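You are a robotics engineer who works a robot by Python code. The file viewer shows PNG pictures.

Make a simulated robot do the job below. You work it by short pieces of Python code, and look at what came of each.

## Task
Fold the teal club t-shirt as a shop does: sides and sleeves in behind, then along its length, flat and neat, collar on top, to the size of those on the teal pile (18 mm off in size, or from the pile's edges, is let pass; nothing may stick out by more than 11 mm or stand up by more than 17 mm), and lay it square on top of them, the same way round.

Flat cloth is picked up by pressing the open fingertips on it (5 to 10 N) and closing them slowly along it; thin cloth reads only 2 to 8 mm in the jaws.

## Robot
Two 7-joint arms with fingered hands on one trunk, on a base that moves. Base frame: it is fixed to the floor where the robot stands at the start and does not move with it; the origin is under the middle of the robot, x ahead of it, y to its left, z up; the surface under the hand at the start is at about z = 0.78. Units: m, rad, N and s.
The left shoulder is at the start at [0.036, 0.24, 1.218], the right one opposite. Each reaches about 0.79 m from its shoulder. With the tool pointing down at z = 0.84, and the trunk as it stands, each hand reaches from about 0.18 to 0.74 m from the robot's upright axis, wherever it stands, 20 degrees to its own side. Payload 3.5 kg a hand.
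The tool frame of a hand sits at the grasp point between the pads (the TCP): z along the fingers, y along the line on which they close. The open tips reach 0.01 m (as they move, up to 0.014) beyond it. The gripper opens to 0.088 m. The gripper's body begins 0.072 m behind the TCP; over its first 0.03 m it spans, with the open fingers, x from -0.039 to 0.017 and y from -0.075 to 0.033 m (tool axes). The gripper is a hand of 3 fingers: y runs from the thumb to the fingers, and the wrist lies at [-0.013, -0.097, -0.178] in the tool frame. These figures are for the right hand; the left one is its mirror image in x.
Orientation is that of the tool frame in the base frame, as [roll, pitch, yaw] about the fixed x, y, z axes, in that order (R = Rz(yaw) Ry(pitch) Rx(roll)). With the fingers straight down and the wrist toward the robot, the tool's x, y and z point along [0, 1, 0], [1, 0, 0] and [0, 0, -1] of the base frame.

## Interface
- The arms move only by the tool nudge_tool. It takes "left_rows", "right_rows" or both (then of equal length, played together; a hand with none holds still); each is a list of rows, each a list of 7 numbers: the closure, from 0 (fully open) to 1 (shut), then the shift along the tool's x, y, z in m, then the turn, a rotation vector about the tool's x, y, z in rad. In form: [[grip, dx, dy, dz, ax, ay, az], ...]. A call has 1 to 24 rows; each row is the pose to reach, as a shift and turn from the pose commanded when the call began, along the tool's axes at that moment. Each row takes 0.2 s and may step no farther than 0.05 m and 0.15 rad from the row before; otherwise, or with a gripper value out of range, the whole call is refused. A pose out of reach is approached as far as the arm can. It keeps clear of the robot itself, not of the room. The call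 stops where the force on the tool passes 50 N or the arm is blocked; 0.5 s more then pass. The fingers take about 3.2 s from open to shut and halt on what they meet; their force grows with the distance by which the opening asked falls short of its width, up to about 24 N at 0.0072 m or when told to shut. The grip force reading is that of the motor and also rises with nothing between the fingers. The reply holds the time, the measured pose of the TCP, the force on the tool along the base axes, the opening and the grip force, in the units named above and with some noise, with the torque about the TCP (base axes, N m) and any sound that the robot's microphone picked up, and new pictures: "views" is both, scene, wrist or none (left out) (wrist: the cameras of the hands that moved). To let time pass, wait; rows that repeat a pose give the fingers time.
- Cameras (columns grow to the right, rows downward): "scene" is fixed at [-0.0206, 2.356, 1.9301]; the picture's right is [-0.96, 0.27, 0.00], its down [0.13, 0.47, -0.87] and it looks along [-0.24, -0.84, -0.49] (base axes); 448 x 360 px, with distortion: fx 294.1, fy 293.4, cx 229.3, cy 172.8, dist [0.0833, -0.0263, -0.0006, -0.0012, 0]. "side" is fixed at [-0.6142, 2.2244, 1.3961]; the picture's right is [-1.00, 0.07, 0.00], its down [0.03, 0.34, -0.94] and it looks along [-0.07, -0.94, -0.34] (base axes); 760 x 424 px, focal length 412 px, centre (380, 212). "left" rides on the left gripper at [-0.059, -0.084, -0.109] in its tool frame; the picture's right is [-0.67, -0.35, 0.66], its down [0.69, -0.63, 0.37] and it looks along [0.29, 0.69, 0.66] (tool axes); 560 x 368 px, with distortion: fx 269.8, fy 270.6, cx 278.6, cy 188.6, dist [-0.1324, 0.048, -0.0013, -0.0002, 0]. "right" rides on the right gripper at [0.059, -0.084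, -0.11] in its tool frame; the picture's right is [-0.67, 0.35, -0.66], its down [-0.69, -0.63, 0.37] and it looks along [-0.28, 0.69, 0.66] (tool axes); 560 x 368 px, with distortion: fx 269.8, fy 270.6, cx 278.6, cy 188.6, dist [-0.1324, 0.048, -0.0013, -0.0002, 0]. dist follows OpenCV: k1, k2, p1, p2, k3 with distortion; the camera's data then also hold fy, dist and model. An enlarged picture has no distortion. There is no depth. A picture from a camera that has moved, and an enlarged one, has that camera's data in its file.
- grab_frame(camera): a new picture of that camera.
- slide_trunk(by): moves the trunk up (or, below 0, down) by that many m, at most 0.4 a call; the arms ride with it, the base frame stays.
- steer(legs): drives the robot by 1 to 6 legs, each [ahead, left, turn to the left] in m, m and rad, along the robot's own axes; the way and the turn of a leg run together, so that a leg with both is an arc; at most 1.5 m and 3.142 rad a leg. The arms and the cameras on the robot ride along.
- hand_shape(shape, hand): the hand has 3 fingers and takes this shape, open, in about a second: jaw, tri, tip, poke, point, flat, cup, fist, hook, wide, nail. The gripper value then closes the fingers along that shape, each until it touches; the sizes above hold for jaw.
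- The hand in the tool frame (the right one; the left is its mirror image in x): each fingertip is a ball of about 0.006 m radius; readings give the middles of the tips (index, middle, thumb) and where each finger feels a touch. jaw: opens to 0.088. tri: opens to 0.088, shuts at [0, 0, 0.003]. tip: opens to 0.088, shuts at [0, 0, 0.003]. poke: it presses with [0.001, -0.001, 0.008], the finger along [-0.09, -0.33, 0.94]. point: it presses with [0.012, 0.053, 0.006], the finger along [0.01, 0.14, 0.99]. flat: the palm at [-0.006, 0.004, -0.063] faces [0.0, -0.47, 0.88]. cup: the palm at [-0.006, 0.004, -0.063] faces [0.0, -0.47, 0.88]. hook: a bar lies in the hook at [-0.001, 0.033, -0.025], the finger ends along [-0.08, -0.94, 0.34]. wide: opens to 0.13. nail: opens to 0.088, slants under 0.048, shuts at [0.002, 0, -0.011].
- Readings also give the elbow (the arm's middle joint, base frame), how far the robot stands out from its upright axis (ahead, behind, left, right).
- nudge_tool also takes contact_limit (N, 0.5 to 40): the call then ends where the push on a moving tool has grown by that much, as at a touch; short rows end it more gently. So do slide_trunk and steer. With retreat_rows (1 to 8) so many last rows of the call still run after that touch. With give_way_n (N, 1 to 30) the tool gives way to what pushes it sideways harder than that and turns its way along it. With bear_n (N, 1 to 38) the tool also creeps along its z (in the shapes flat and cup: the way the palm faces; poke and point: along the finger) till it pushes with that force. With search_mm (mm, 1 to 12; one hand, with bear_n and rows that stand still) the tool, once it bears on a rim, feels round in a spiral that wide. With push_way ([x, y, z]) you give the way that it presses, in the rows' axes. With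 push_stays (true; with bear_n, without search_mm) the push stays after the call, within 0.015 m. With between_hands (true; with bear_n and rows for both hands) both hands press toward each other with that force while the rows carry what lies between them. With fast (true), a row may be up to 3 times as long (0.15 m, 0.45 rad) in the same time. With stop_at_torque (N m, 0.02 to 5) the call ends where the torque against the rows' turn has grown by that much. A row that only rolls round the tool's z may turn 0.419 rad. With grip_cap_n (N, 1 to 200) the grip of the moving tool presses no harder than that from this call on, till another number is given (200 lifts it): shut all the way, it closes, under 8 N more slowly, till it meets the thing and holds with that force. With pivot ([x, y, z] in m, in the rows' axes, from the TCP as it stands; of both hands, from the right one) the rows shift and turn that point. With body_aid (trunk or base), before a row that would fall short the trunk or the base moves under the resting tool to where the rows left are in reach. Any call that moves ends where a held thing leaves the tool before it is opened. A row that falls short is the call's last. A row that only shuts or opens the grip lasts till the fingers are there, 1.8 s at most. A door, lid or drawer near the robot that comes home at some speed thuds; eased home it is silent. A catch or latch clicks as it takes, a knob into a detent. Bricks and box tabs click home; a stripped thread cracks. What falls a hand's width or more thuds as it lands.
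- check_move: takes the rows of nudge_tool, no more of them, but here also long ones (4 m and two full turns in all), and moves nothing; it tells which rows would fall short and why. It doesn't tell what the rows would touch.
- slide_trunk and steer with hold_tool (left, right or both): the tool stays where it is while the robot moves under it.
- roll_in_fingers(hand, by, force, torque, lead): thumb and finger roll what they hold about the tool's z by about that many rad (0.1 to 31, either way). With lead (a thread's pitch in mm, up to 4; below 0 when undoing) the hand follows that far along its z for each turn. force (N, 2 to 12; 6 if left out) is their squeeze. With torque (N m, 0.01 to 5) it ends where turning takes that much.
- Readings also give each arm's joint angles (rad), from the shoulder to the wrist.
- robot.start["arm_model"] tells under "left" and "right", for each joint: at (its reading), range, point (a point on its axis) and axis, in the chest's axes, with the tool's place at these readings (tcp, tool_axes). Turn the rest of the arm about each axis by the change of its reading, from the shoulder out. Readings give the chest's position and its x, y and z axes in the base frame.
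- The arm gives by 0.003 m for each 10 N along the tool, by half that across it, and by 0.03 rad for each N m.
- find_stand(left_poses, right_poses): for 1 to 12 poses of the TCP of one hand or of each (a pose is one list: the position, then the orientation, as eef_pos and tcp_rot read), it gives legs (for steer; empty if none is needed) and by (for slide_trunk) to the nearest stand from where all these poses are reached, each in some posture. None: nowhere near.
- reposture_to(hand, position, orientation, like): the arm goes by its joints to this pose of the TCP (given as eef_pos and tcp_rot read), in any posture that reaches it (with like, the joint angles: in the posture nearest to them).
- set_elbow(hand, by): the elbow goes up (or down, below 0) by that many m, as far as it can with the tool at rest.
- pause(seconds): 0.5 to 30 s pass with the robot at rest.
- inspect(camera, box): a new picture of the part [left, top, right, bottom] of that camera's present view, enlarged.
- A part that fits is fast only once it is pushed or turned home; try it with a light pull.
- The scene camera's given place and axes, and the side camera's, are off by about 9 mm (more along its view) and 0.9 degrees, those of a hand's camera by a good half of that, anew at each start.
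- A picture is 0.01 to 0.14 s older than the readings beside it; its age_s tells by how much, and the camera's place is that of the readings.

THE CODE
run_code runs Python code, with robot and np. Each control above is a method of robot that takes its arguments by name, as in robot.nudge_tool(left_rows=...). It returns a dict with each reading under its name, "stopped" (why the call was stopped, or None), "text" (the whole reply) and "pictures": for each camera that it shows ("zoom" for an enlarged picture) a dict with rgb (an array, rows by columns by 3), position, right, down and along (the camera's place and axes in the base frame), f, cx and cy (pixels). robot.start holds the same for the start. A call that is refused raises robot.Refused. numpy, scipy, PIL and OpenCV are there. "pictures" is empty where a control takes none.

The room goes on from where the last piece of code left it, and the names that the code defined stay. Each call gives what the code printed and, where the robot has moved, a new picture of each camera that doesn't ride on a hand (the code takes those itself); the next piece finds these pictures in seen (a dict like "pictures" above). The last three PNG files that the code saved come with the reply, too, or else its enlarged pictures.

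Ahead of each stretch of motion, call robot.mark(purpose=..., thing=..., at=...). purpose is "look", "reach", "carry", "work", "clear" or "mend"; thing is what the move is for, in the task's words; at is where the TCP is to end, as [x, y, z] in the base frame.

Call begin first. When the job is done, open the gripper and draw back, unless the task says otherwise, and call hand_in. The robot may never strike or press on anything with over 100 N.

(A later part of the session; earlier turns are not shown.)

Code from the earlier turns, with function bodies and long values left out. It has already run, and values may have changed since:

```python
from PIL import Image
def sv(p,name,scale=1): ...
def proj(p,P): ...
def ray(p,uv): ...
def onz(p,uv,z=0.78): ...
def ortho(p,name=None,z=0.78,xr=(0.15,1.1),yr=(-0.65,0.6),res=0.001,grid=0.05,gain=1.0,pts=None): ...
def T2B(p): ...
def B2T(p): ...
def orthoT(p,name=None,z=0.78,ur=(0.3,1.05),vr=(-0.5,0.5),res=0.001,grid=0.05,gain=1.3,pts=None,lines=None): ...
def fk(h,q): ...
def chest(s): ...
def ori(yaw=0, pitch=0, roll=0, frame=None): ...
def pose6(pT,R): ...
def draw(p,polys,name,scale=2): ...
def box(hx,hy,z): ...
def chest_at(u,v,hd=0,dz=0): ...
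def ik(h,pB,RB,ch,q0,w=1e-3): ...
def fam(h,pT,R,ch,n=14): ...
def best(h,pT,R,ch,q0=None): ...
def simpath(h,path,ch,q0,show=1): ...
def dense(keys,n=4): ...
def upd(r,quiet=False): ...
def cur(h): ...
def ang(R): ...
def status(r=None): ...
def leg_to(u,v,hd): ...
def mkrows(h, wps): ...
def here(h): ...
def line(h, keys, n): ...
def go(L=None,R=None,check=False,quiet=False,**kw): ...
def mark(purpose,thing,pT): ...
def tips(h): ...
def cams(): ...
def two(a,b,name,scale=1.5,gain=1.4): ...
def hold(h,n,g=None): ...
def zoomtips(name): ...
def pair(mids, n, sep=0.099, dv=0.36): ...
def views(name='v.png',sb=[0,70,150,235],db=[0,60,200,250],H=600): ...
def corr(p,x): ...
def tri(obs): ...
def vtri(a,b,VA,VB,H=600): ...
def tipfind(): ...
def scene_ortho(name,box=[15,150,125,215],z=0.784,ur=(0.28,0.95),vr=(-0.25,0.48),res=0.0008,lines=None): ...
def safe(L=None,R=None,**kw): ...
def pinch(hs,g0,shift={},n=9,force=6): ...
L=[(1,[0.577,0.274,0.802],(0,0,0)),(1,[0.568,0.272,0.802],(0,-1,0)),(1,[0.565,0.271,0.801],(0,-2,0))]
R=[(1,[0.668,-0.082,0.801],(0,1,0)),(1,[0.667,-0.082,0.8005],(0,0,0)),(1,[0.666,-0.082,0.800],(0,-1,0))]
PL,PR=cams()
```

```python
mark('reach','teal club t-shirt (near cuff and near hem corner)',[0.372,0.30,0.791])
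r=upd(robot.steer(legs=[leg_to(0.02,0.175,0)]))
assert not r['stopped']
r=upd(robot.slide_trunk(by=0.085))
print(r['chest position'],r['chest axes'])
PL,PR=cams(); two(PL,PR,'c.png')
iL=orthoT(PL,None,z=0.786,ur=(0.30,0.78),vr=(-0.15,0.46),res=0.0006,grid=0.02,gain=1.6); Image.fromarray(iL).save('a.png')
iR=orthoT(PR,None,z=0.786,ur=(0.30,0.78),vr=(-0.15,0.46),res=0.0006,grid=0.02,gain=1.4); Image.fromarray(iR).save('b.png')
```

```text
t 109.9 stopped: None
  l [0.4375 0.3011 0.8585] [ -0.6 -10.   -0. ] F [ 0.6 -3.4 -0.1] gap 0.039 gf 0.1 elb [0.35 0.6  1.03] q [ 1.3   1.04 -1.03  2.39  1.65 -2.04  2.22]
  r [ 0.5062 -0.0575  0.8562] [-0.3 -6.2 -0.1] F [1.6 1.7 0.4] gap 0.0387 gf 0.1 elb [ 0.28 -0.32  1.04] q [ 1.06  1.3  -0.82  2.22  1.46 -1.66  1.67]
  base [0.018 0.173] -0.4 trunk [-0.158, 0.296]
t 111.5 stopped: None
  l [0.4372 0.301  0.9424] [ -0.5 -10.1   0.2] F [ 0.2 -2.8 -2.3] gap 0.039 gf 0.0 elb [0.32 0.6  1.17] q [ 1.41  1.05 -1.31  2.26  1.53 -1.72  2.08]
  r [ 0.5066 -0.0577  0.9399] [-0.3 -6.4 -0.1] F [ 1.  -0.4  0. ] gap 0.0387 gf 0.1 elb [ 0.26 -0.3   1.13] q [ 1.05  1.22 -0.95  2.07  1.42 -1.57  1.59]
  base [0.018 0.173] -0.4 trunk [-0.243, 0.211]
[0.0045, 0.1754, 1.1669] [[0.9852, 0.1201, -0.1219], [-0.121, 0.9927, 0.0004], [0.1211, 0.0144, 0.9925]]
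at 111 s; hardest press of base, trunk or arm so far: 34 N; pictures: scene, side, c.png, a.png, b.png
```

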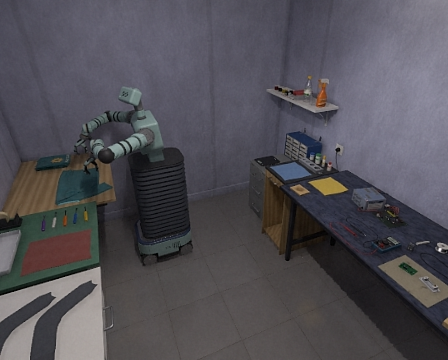

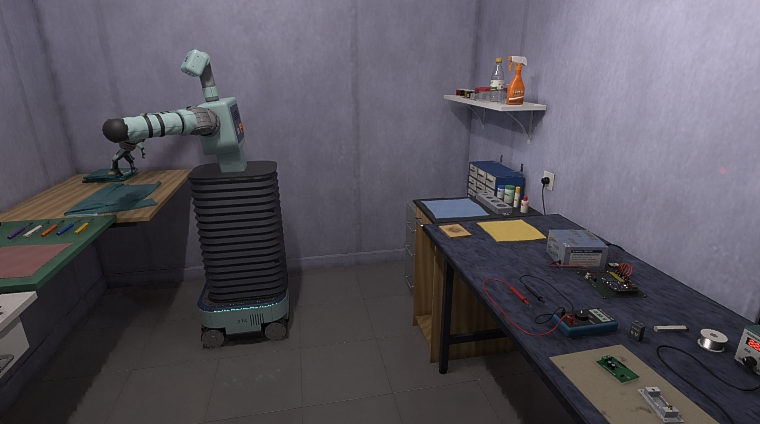

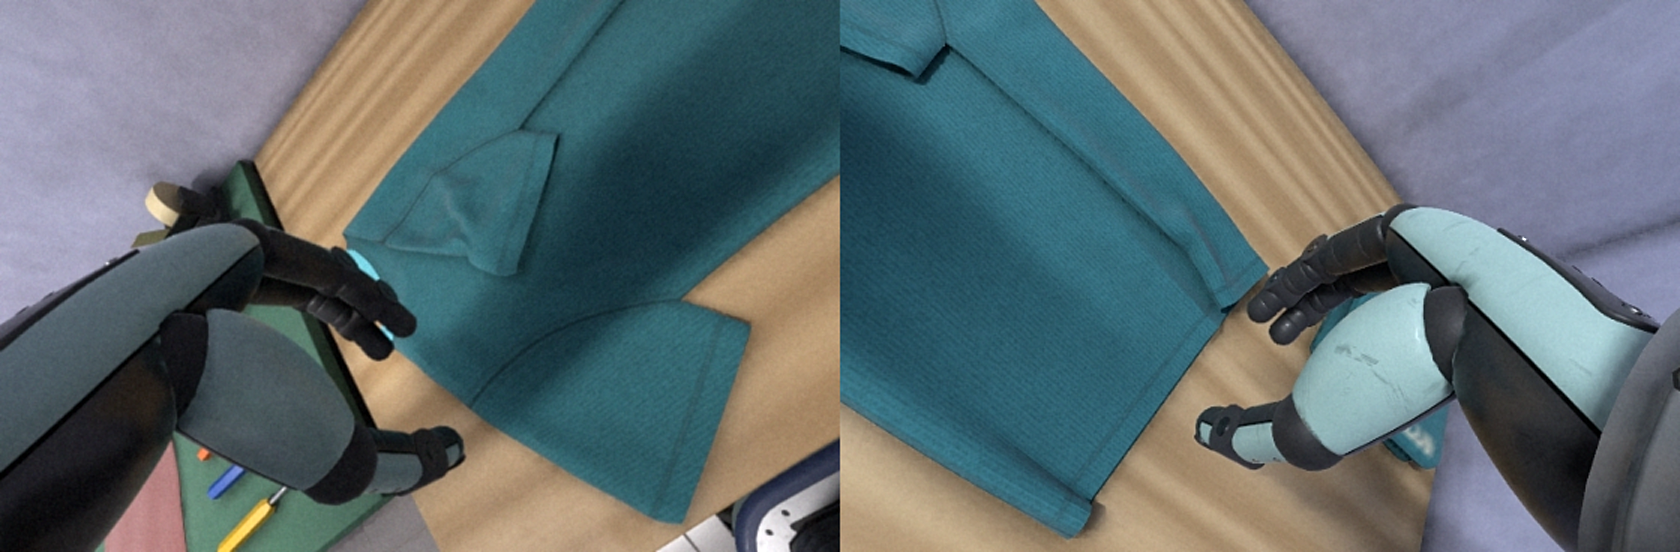

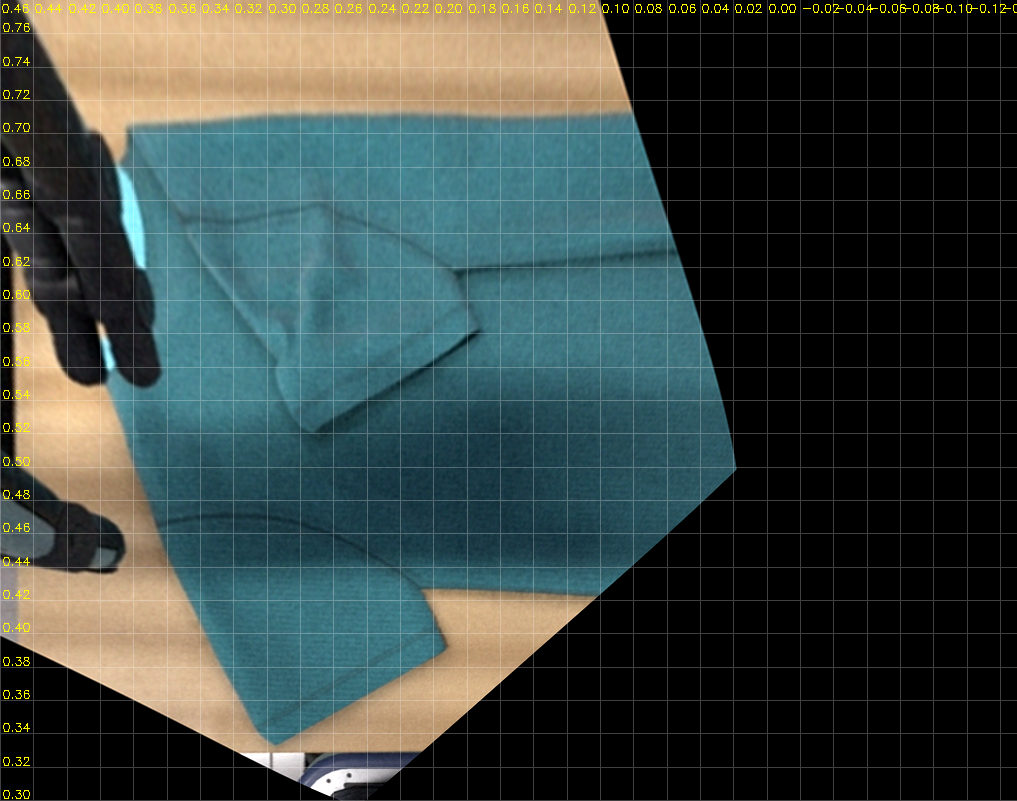

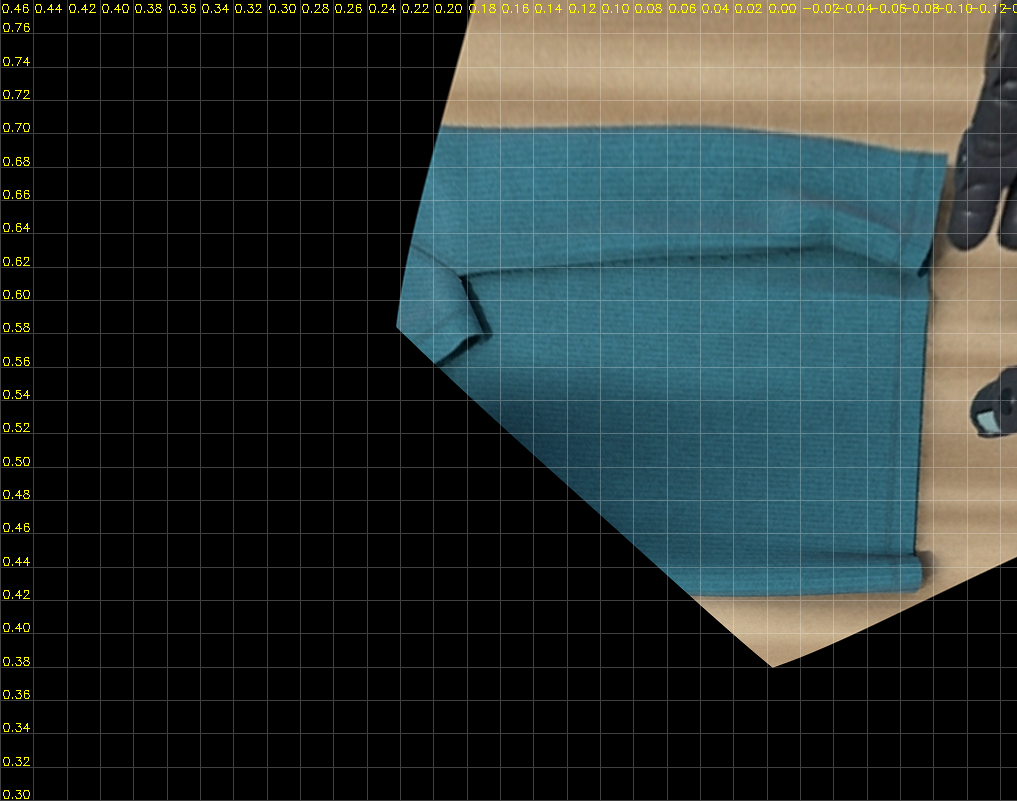

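```python
L=line('left',[(0.6,[0.385,0.295,0.87],(0,-3,0)),(0.6,[0.367,0.293,0.825],(0,0,0)),(0.6,[0.367,0.293,0.812],(0,0,0))],8)
R=line('right',[(0.57,[0.455,-0.064,0.87],(0,-2,0)),(0.57,[0.435,-0.066,0.83],(0,0,0)),(0.57,[0.435,-0.066,0.82],(0,0,0))],8)
r=safe(L,R)
PL,PR=cams(); two(PL,PR,'c.png')
orthoT(PL,'a.png',z=0.784,ur=(0.30,0.52),vr=(0.16,0.40),res=0.0004,grid=0.02,gain=1.6,pts=tips('left'))
orthoT(PR,'b.png',z=0.792,ur=(0.38,0.60),vr=(-0.16,0.08),res=0.0004,grid=0.02,gain=1.5,pts=tips('right'))
```

```text
t 113.5 stopped: None
  l [0.3674 0.2931 0.8132] [-0.1  0.3 -0.2] F [-0.3  1.1 -0.1] gap 0.0365 gf 0.1 elb [0.31 0.58 1.06] q [ 1.07  0.88 -1.59  2.36  0.86 -1.88  2.46]
  r [ 0.4348 -0.0658  0.8212] [-0.1  0.2 -0.2] F [1.5 0.6 0.7] gap 0.0378 gf 0.1 elb [ 0.2  -0.32  1.07] q [ 0.66  1.2  -1.02  2.24  0.78 -1.4   1.75]
  base [0.018 0.173] -0.4 trunk [-0.243, 0.211]
at 113 s; hardest press of base, trunk or arm so far: 34 N; pictures: scene, side, c.png, a.png, b.png
```

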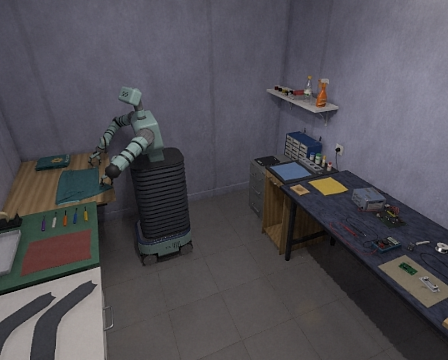

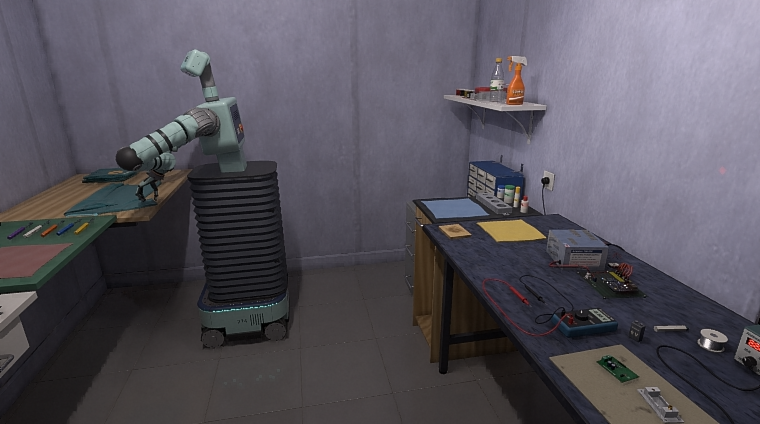

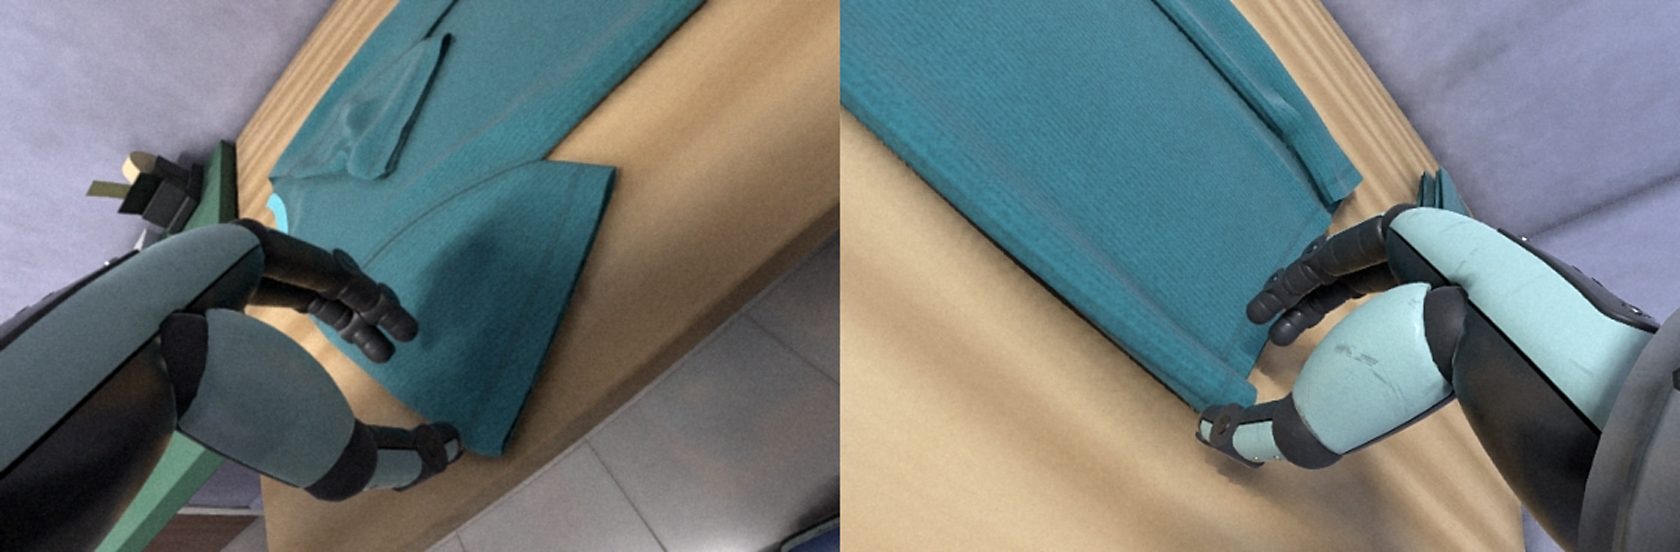

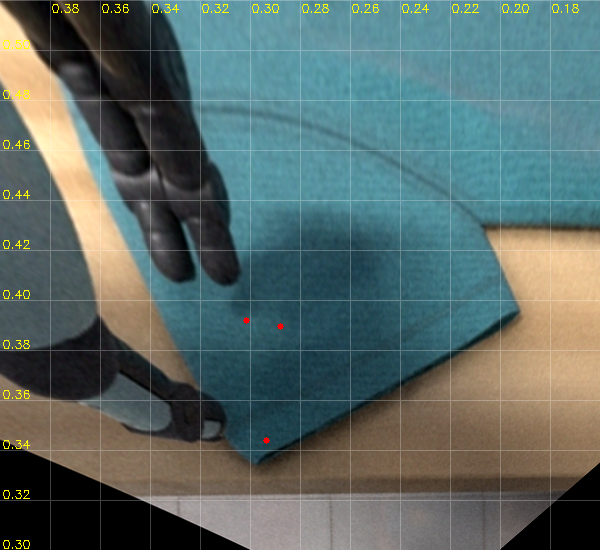

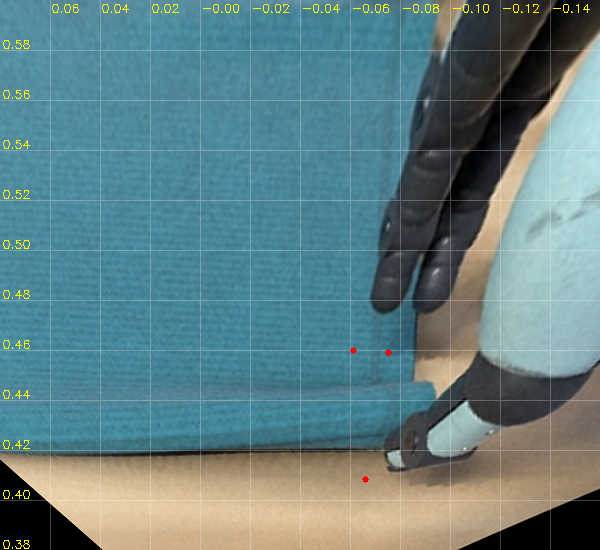

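```python
L=line('left',[(0.6,[0.366,0.2935,0.795],(0,0,0))],3)
R=line('right',[(0.57,[0.4345,-0.0655,0.795],(0,0,0))],3)
r=safe(L,R,quiet=True)
r=pinch(['left','right'],{'left':0.6,'right':0.57},{'left':(0.015,0,0),'right':(0.015,0,0)},force=6.5)
print(tips('left').round(4),tips('right').round(4))
zoomtips('a.png')
SP=scene_ortho('b.png',box=[35,160,115,210],z=0.787,ur=(0.30,0.78),vr=(-0.15,0.46),res=0.0006)
```

```text
t 117.9 stopped: None
  l [0.3811 0.2932 0.7912] [-0.1  0.1 -0.1] F [-0.2 -0.4  6.7] gap 0.0045 gf 23.7 elb [0.3  0.58 1.06] q [ 1.05  0.86 -1.6   2.26  0.79 -1.78  2.39]
  r [ 0.4495 -0.065   0.7904] [-0.1  0.5  0.3] F [0.9 0.6 7.8] gap 0.0061 gf 24.1 elb [ 0.2  -0.31  1.05] q [ 0.63  1.13 -1.04  2.11  0.7  -1.3   1.7 ]
  base [0.018 0.173] -0.4 trunk [-0.243, 0.211]
[[0.3882 0.2863 0.7877]
 [0.3848 0.3027 0.7909]
 [0.3782 0.2917 0.7912]] [[ 0.4563 -0.0585  0.7868]
 [ 0.4567 -0.0741  0.7878]
 [ 0.4472 -0.0633  0.7905]]
at 118 s; hardest press of base, trunk or arm so far: 34 N; pictures: scene, side, a.png, b.png
```

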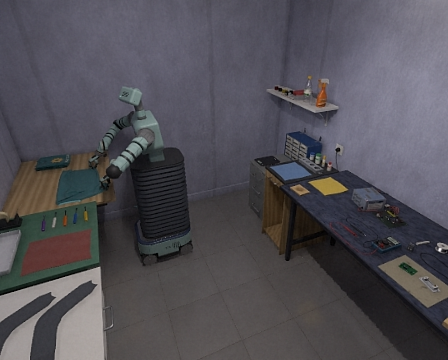

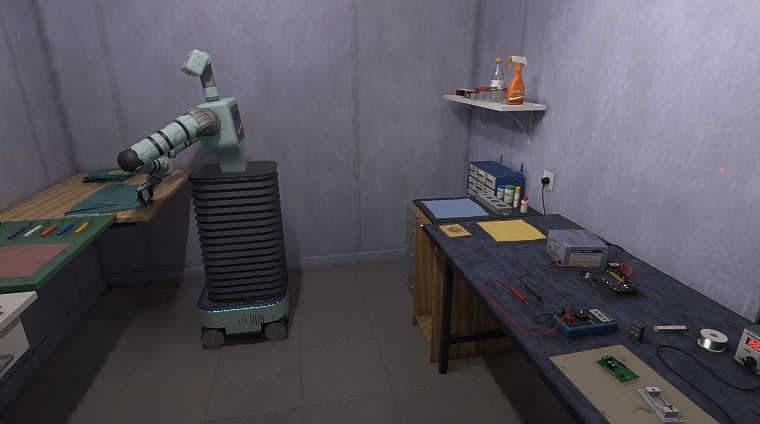

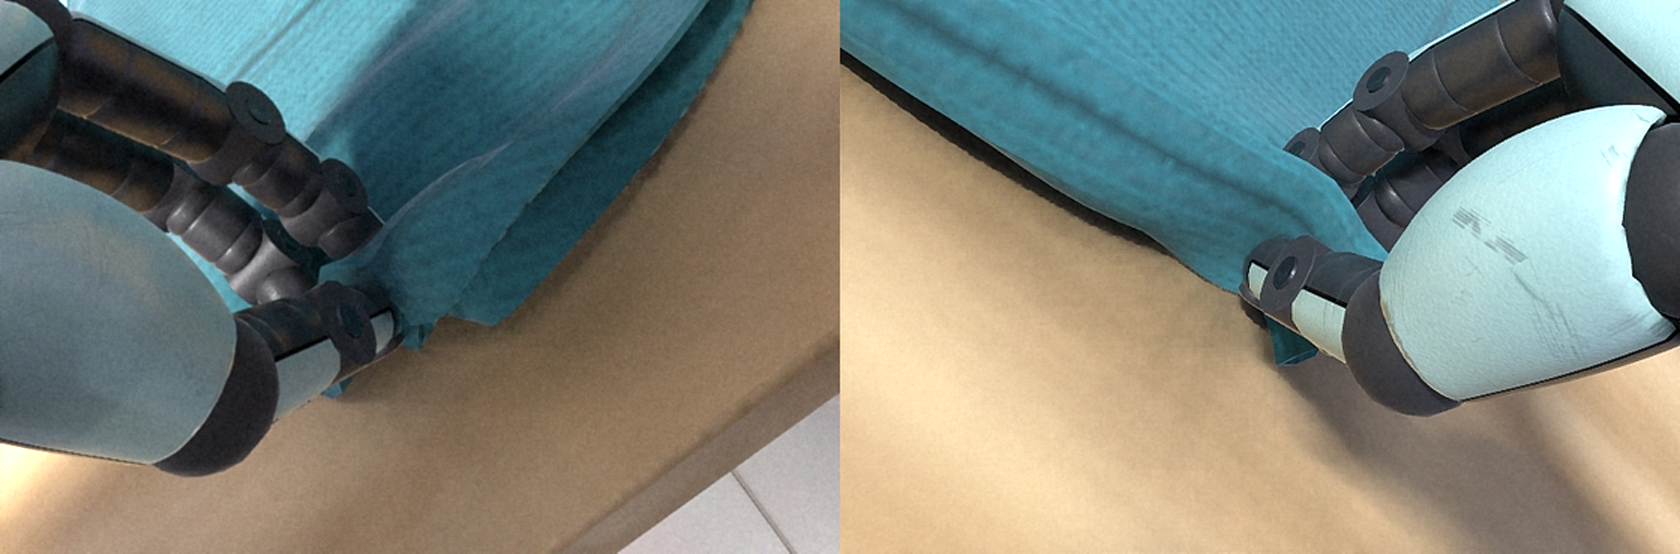

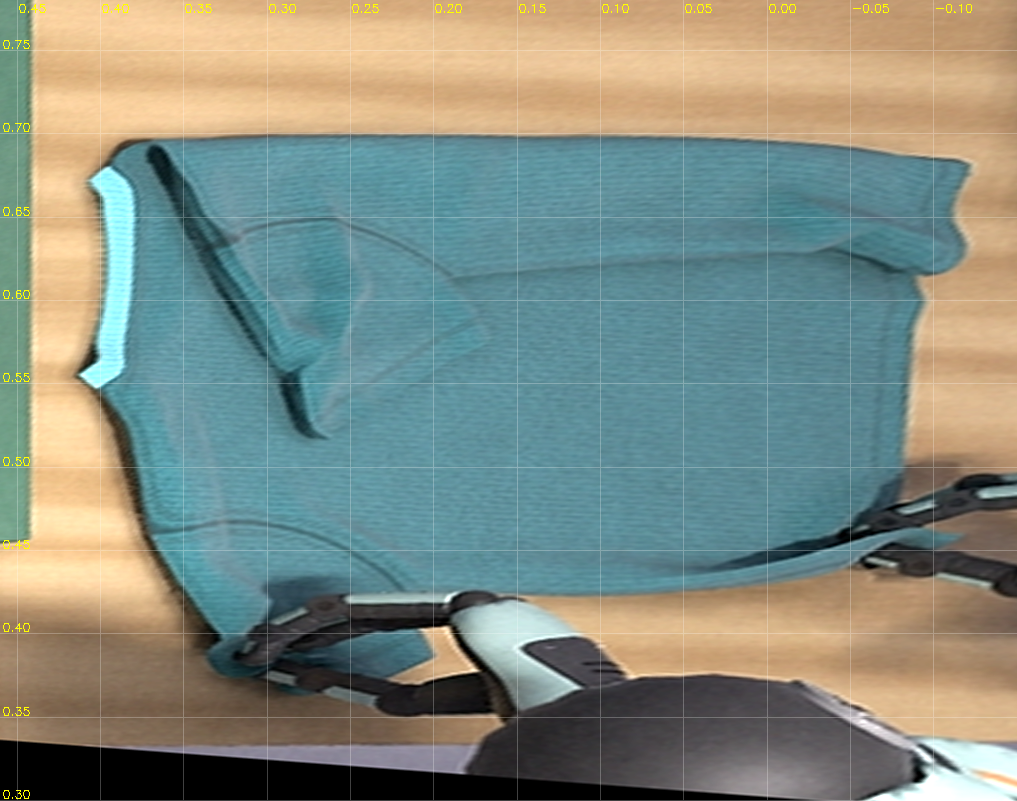

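```python
mark('work','teal club t-shirt (fold the near side in)',[0.631,0.290,0.812])
n=16; L=[];R=[]
pl0=here('left')[0]; pr0=here('right')[0]
for i in range(1,n+1):
    t=i/n; t=0.5*t+0.5*(3*t*t-2*t**3)
    s_=0.6*t+0.4*(1-np.cos(np.pi*t))/2; b_=np.sin(np.pi*t)
    L.append((1,[pl0[0]+(0.621-pl0[0])*s_,pl0[1]+(0.291-pl0[1])*t,pl0[2]+(0.816-pl0[2])*t+0.088*b_],(0,12*t,0)))
    R.append((1,[pr0[0]+(0.546-pr0[0])*s_,pr0[1]-0.002*t,pr0[2]+(0.803-pr0[2])*t+0.032*b_],(0,12*t,0)))
r=safe(L,R)
PL,PR=cams(); two(PL,PR,'c.png')
VA2,VB2=views('a.png',sb=[35,160,115,210],db=[40,170,165,225])
SP=scene_ortho('b.png',box=[35,160,115,210],z=0.788,ur=(0.40,0.78),vr=(-0.15,0.46),res=0.0006)
```

```text
t 122.2 stopped: None
  l [0.6204 0.2927 0.8117] [ 0.  11.9  0.2] F [-1.  -1.7  1.5] gap 0.0034 gf 24.3 elb [0.35 0.53 1.08] q [ 1.23  0.72 -1.46  1.53  0.66 -1.17  1.89]
  r [ 0.5458 -0.0669  0.7999] [ 0.4 11.5 -0.3] F [1.9 0.6 0.5] gap 0.0054 gf 24.0 elb [ 0.23 -0.29  1.03] q [ 0.7   1.02 -1.    1.87  0.52 -1.13  1.6 ]
  base [0.018 0.173] -0.4 trunk [-0.243, 0.211]
at 122 s; hardest press of base, trunk or arm so far: 34 N; pictures: scene, side, c.png, a.png, b.png
```

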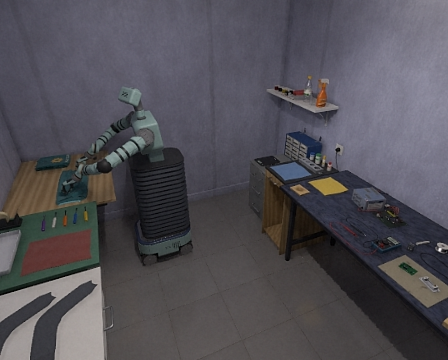

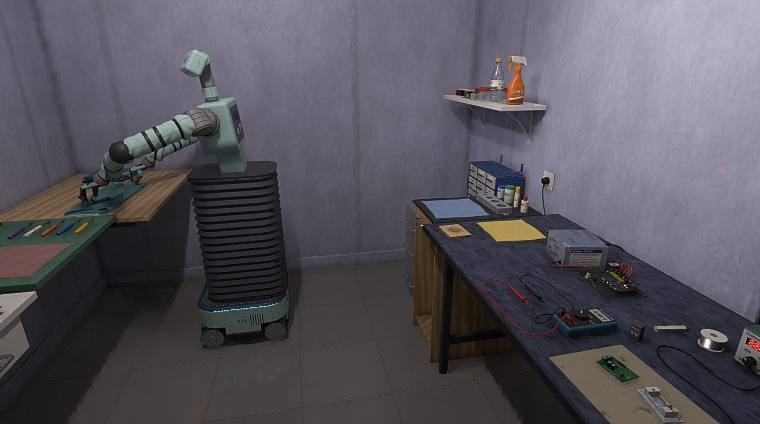

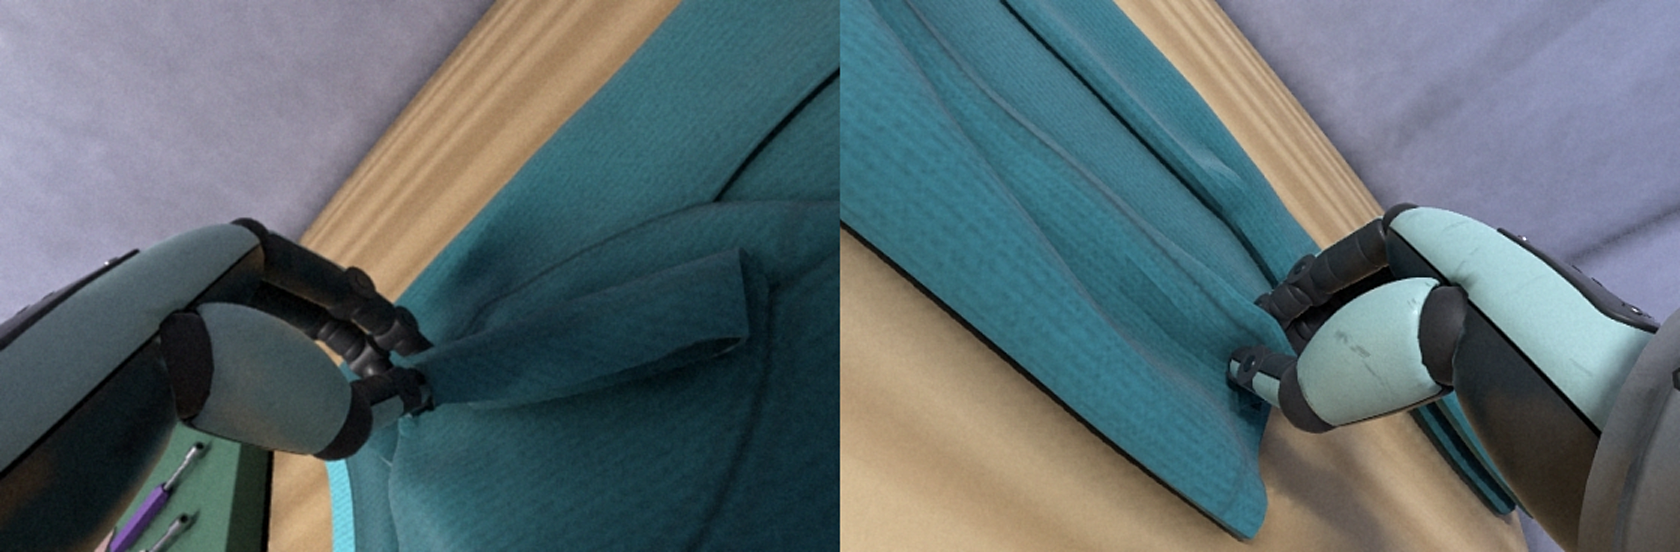

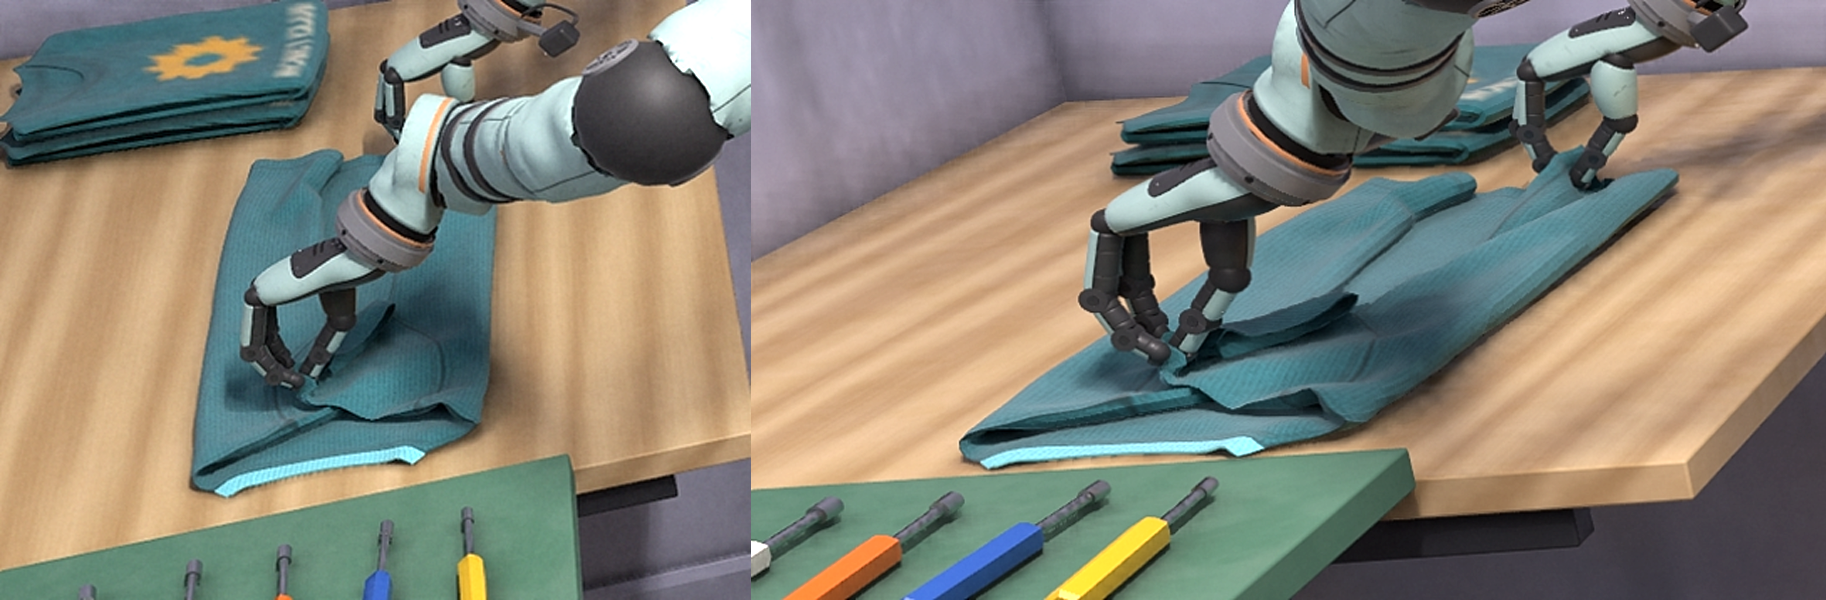

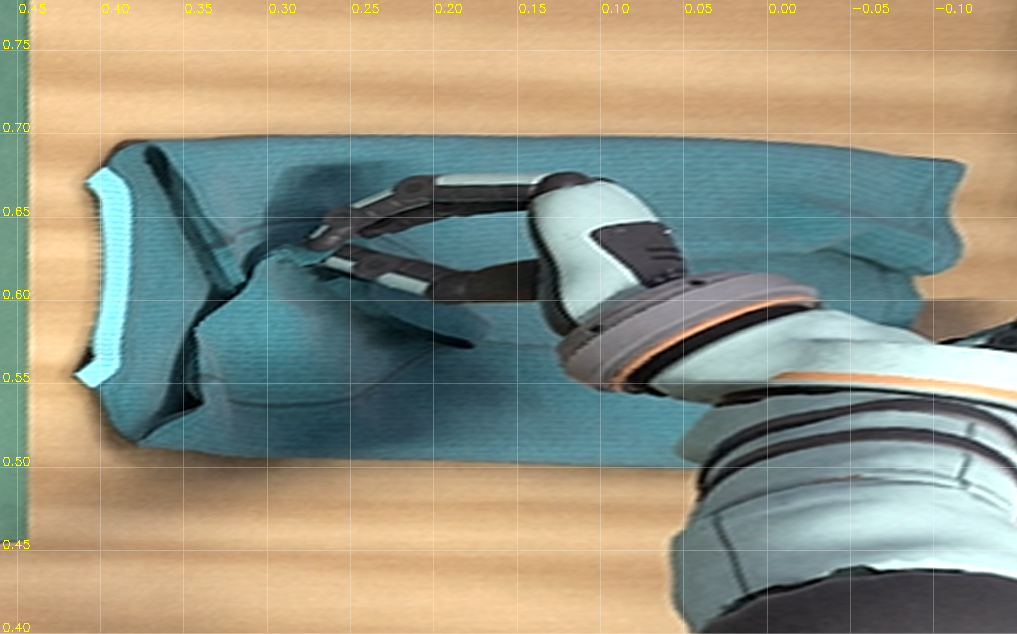

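```python
orthoT(PR,'c.png',z=0.788,ur=(0.45,0.75),vr=(-0.15,0.15),res=0.0005,grid=0.02,gain=1.4,pts=tips('right'))
mark('clear','teal club t-shirt (lay the near sleeve and hem corner flat)',[0.70,0.29,0.88])
L=[];R=[]
for t in np.linspace(0,1,6)[1:]:
    L.append((1-0.45*t,[0.622+0.02*t,0.292,0.811+0.005*t],(0,12+8*t,0)))
    R.append((1-0.45*t,[0.547+0.02*t,-0.067,0.801+0.009*t],(0,12+8*t,0)))
for t in np.linspace(0,1,7)[1:]:
    L.append((0.55,[0.642+0.072*t,0.292-0.004*t,0.816+0.001*t],(0,20+5*t,0)))
    R.append((0.55,[0.567+0.058*t,-0.067,0.810],(0,20,0)))
for dz,du in((0.012,0.002),(0.04,-0.008),(0.07,-0.025),(0.095,-0.05)):
    L.append((0.55,[0.714+du,0.288,0.817+dz],(0,25+du*200,0)))
    R.append((0.55,[0.625+du,-0.067,0.810+dz],(0,20+du*200,0)))
r=safe(L,R)
PL,PR=cams()
VA2,VB2=views('a.png',sb=[35,160,115,210],db=[40,170,165,225])
SP=scene_ortho('b.png',box=[35,160,115,210],z=0.790,ur=(0.40,0.78),vr=(-0.15,0.46),res=0.0006)
```

```text
t 126.2 stopped: None
  l [0.6633 0.2877 0.9123] [ 0.  14.8  0. ] F [ 0.2 -2.3  0.6] gap 0.0381 gf 0.0 elb [0.36 0.53 1.13] q [ 1.4   0.77 -1.41  1.52  0.85 -1.19  1.78]
  r [ 0.5741 -0.0674  0.9056] [-0.2 10.1  0.3] F [2.3 0.  2.1] gap 0.039 gf 0.1 elb [ 0.26 -0.3   1.1 ] q [ 0.94  1.14 -0.98  1.94  0.9  -1.26  1.55]
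  base [0.018 0.173] -0.4 trunk [-0.243, 0.211]
at 126 s; hardest press of base, trunk or arm so far: 34 N; pictures: scene, side, c.png, a.png, b.png
```

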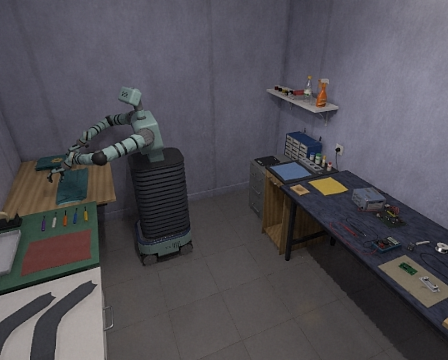

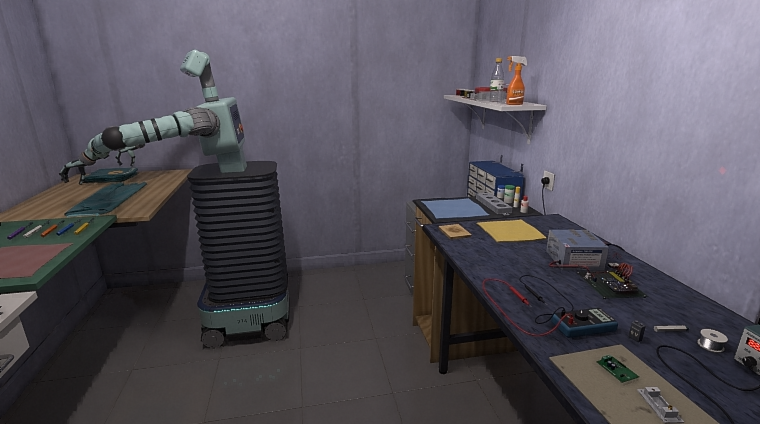

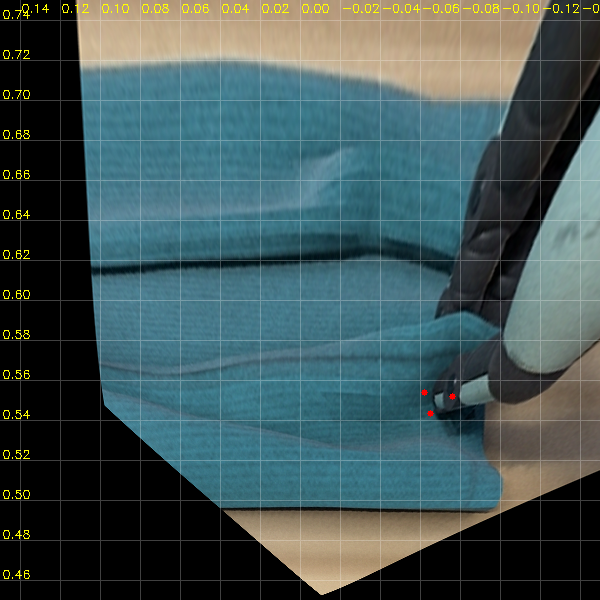

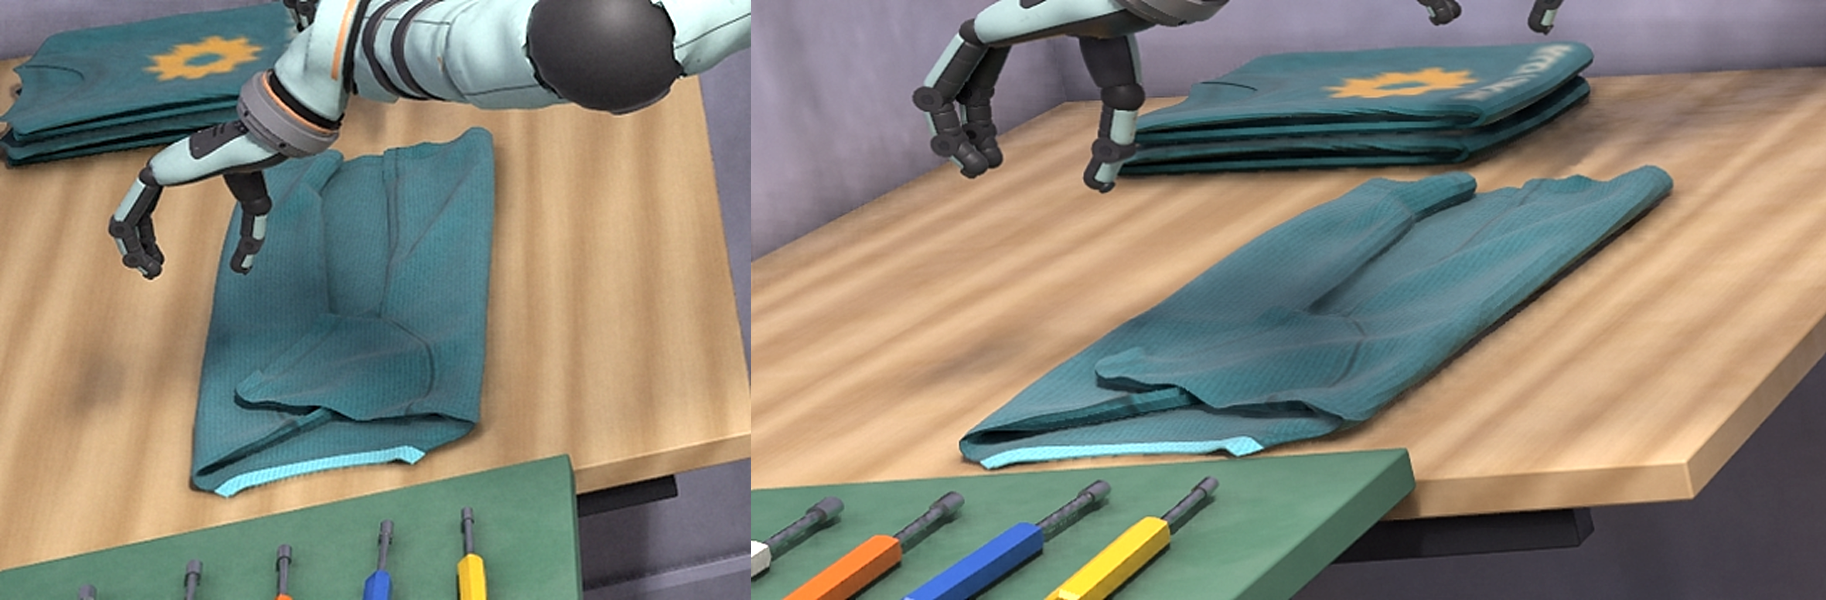

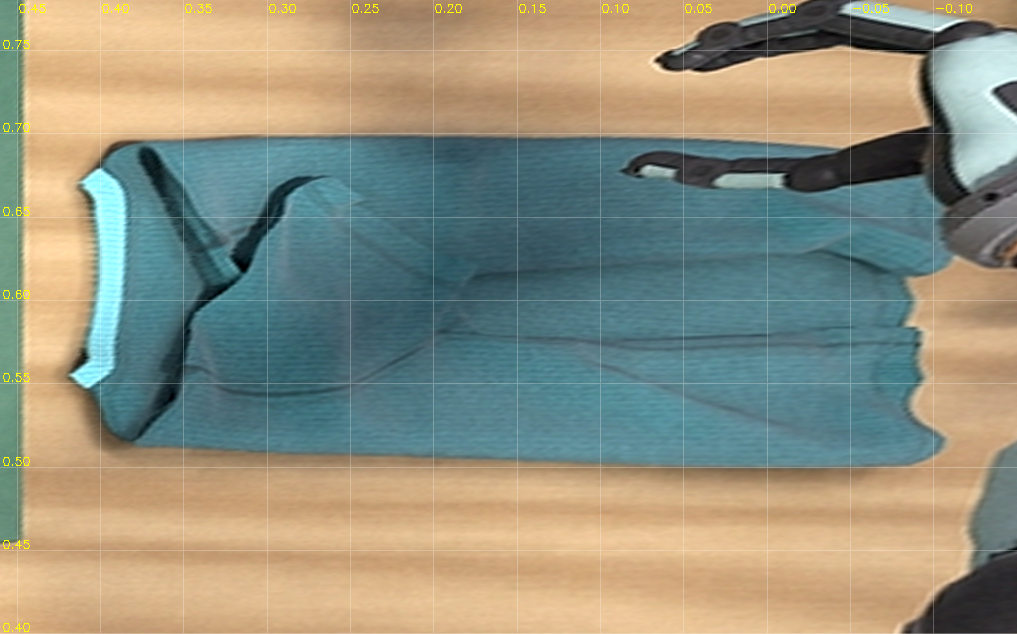

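```python
a_=robot.inspect(camera='side',box=[58,175,152,220])['pictures']['zoom']; sv(a_,'a.png',2.2)
b_=robot.inspect(camera='side',box=[78,160,142,190])['pictures']['zoom']; sv(b_,'b.png',2)
two(PL,PR,'c.png')
print(a_['f'],b_['f'])
```

```text
3335.4 4898.9
at 126 s; hardest press of base, trunk or arm so far: 34 N; pictures: a.png, b.png, c.png
```

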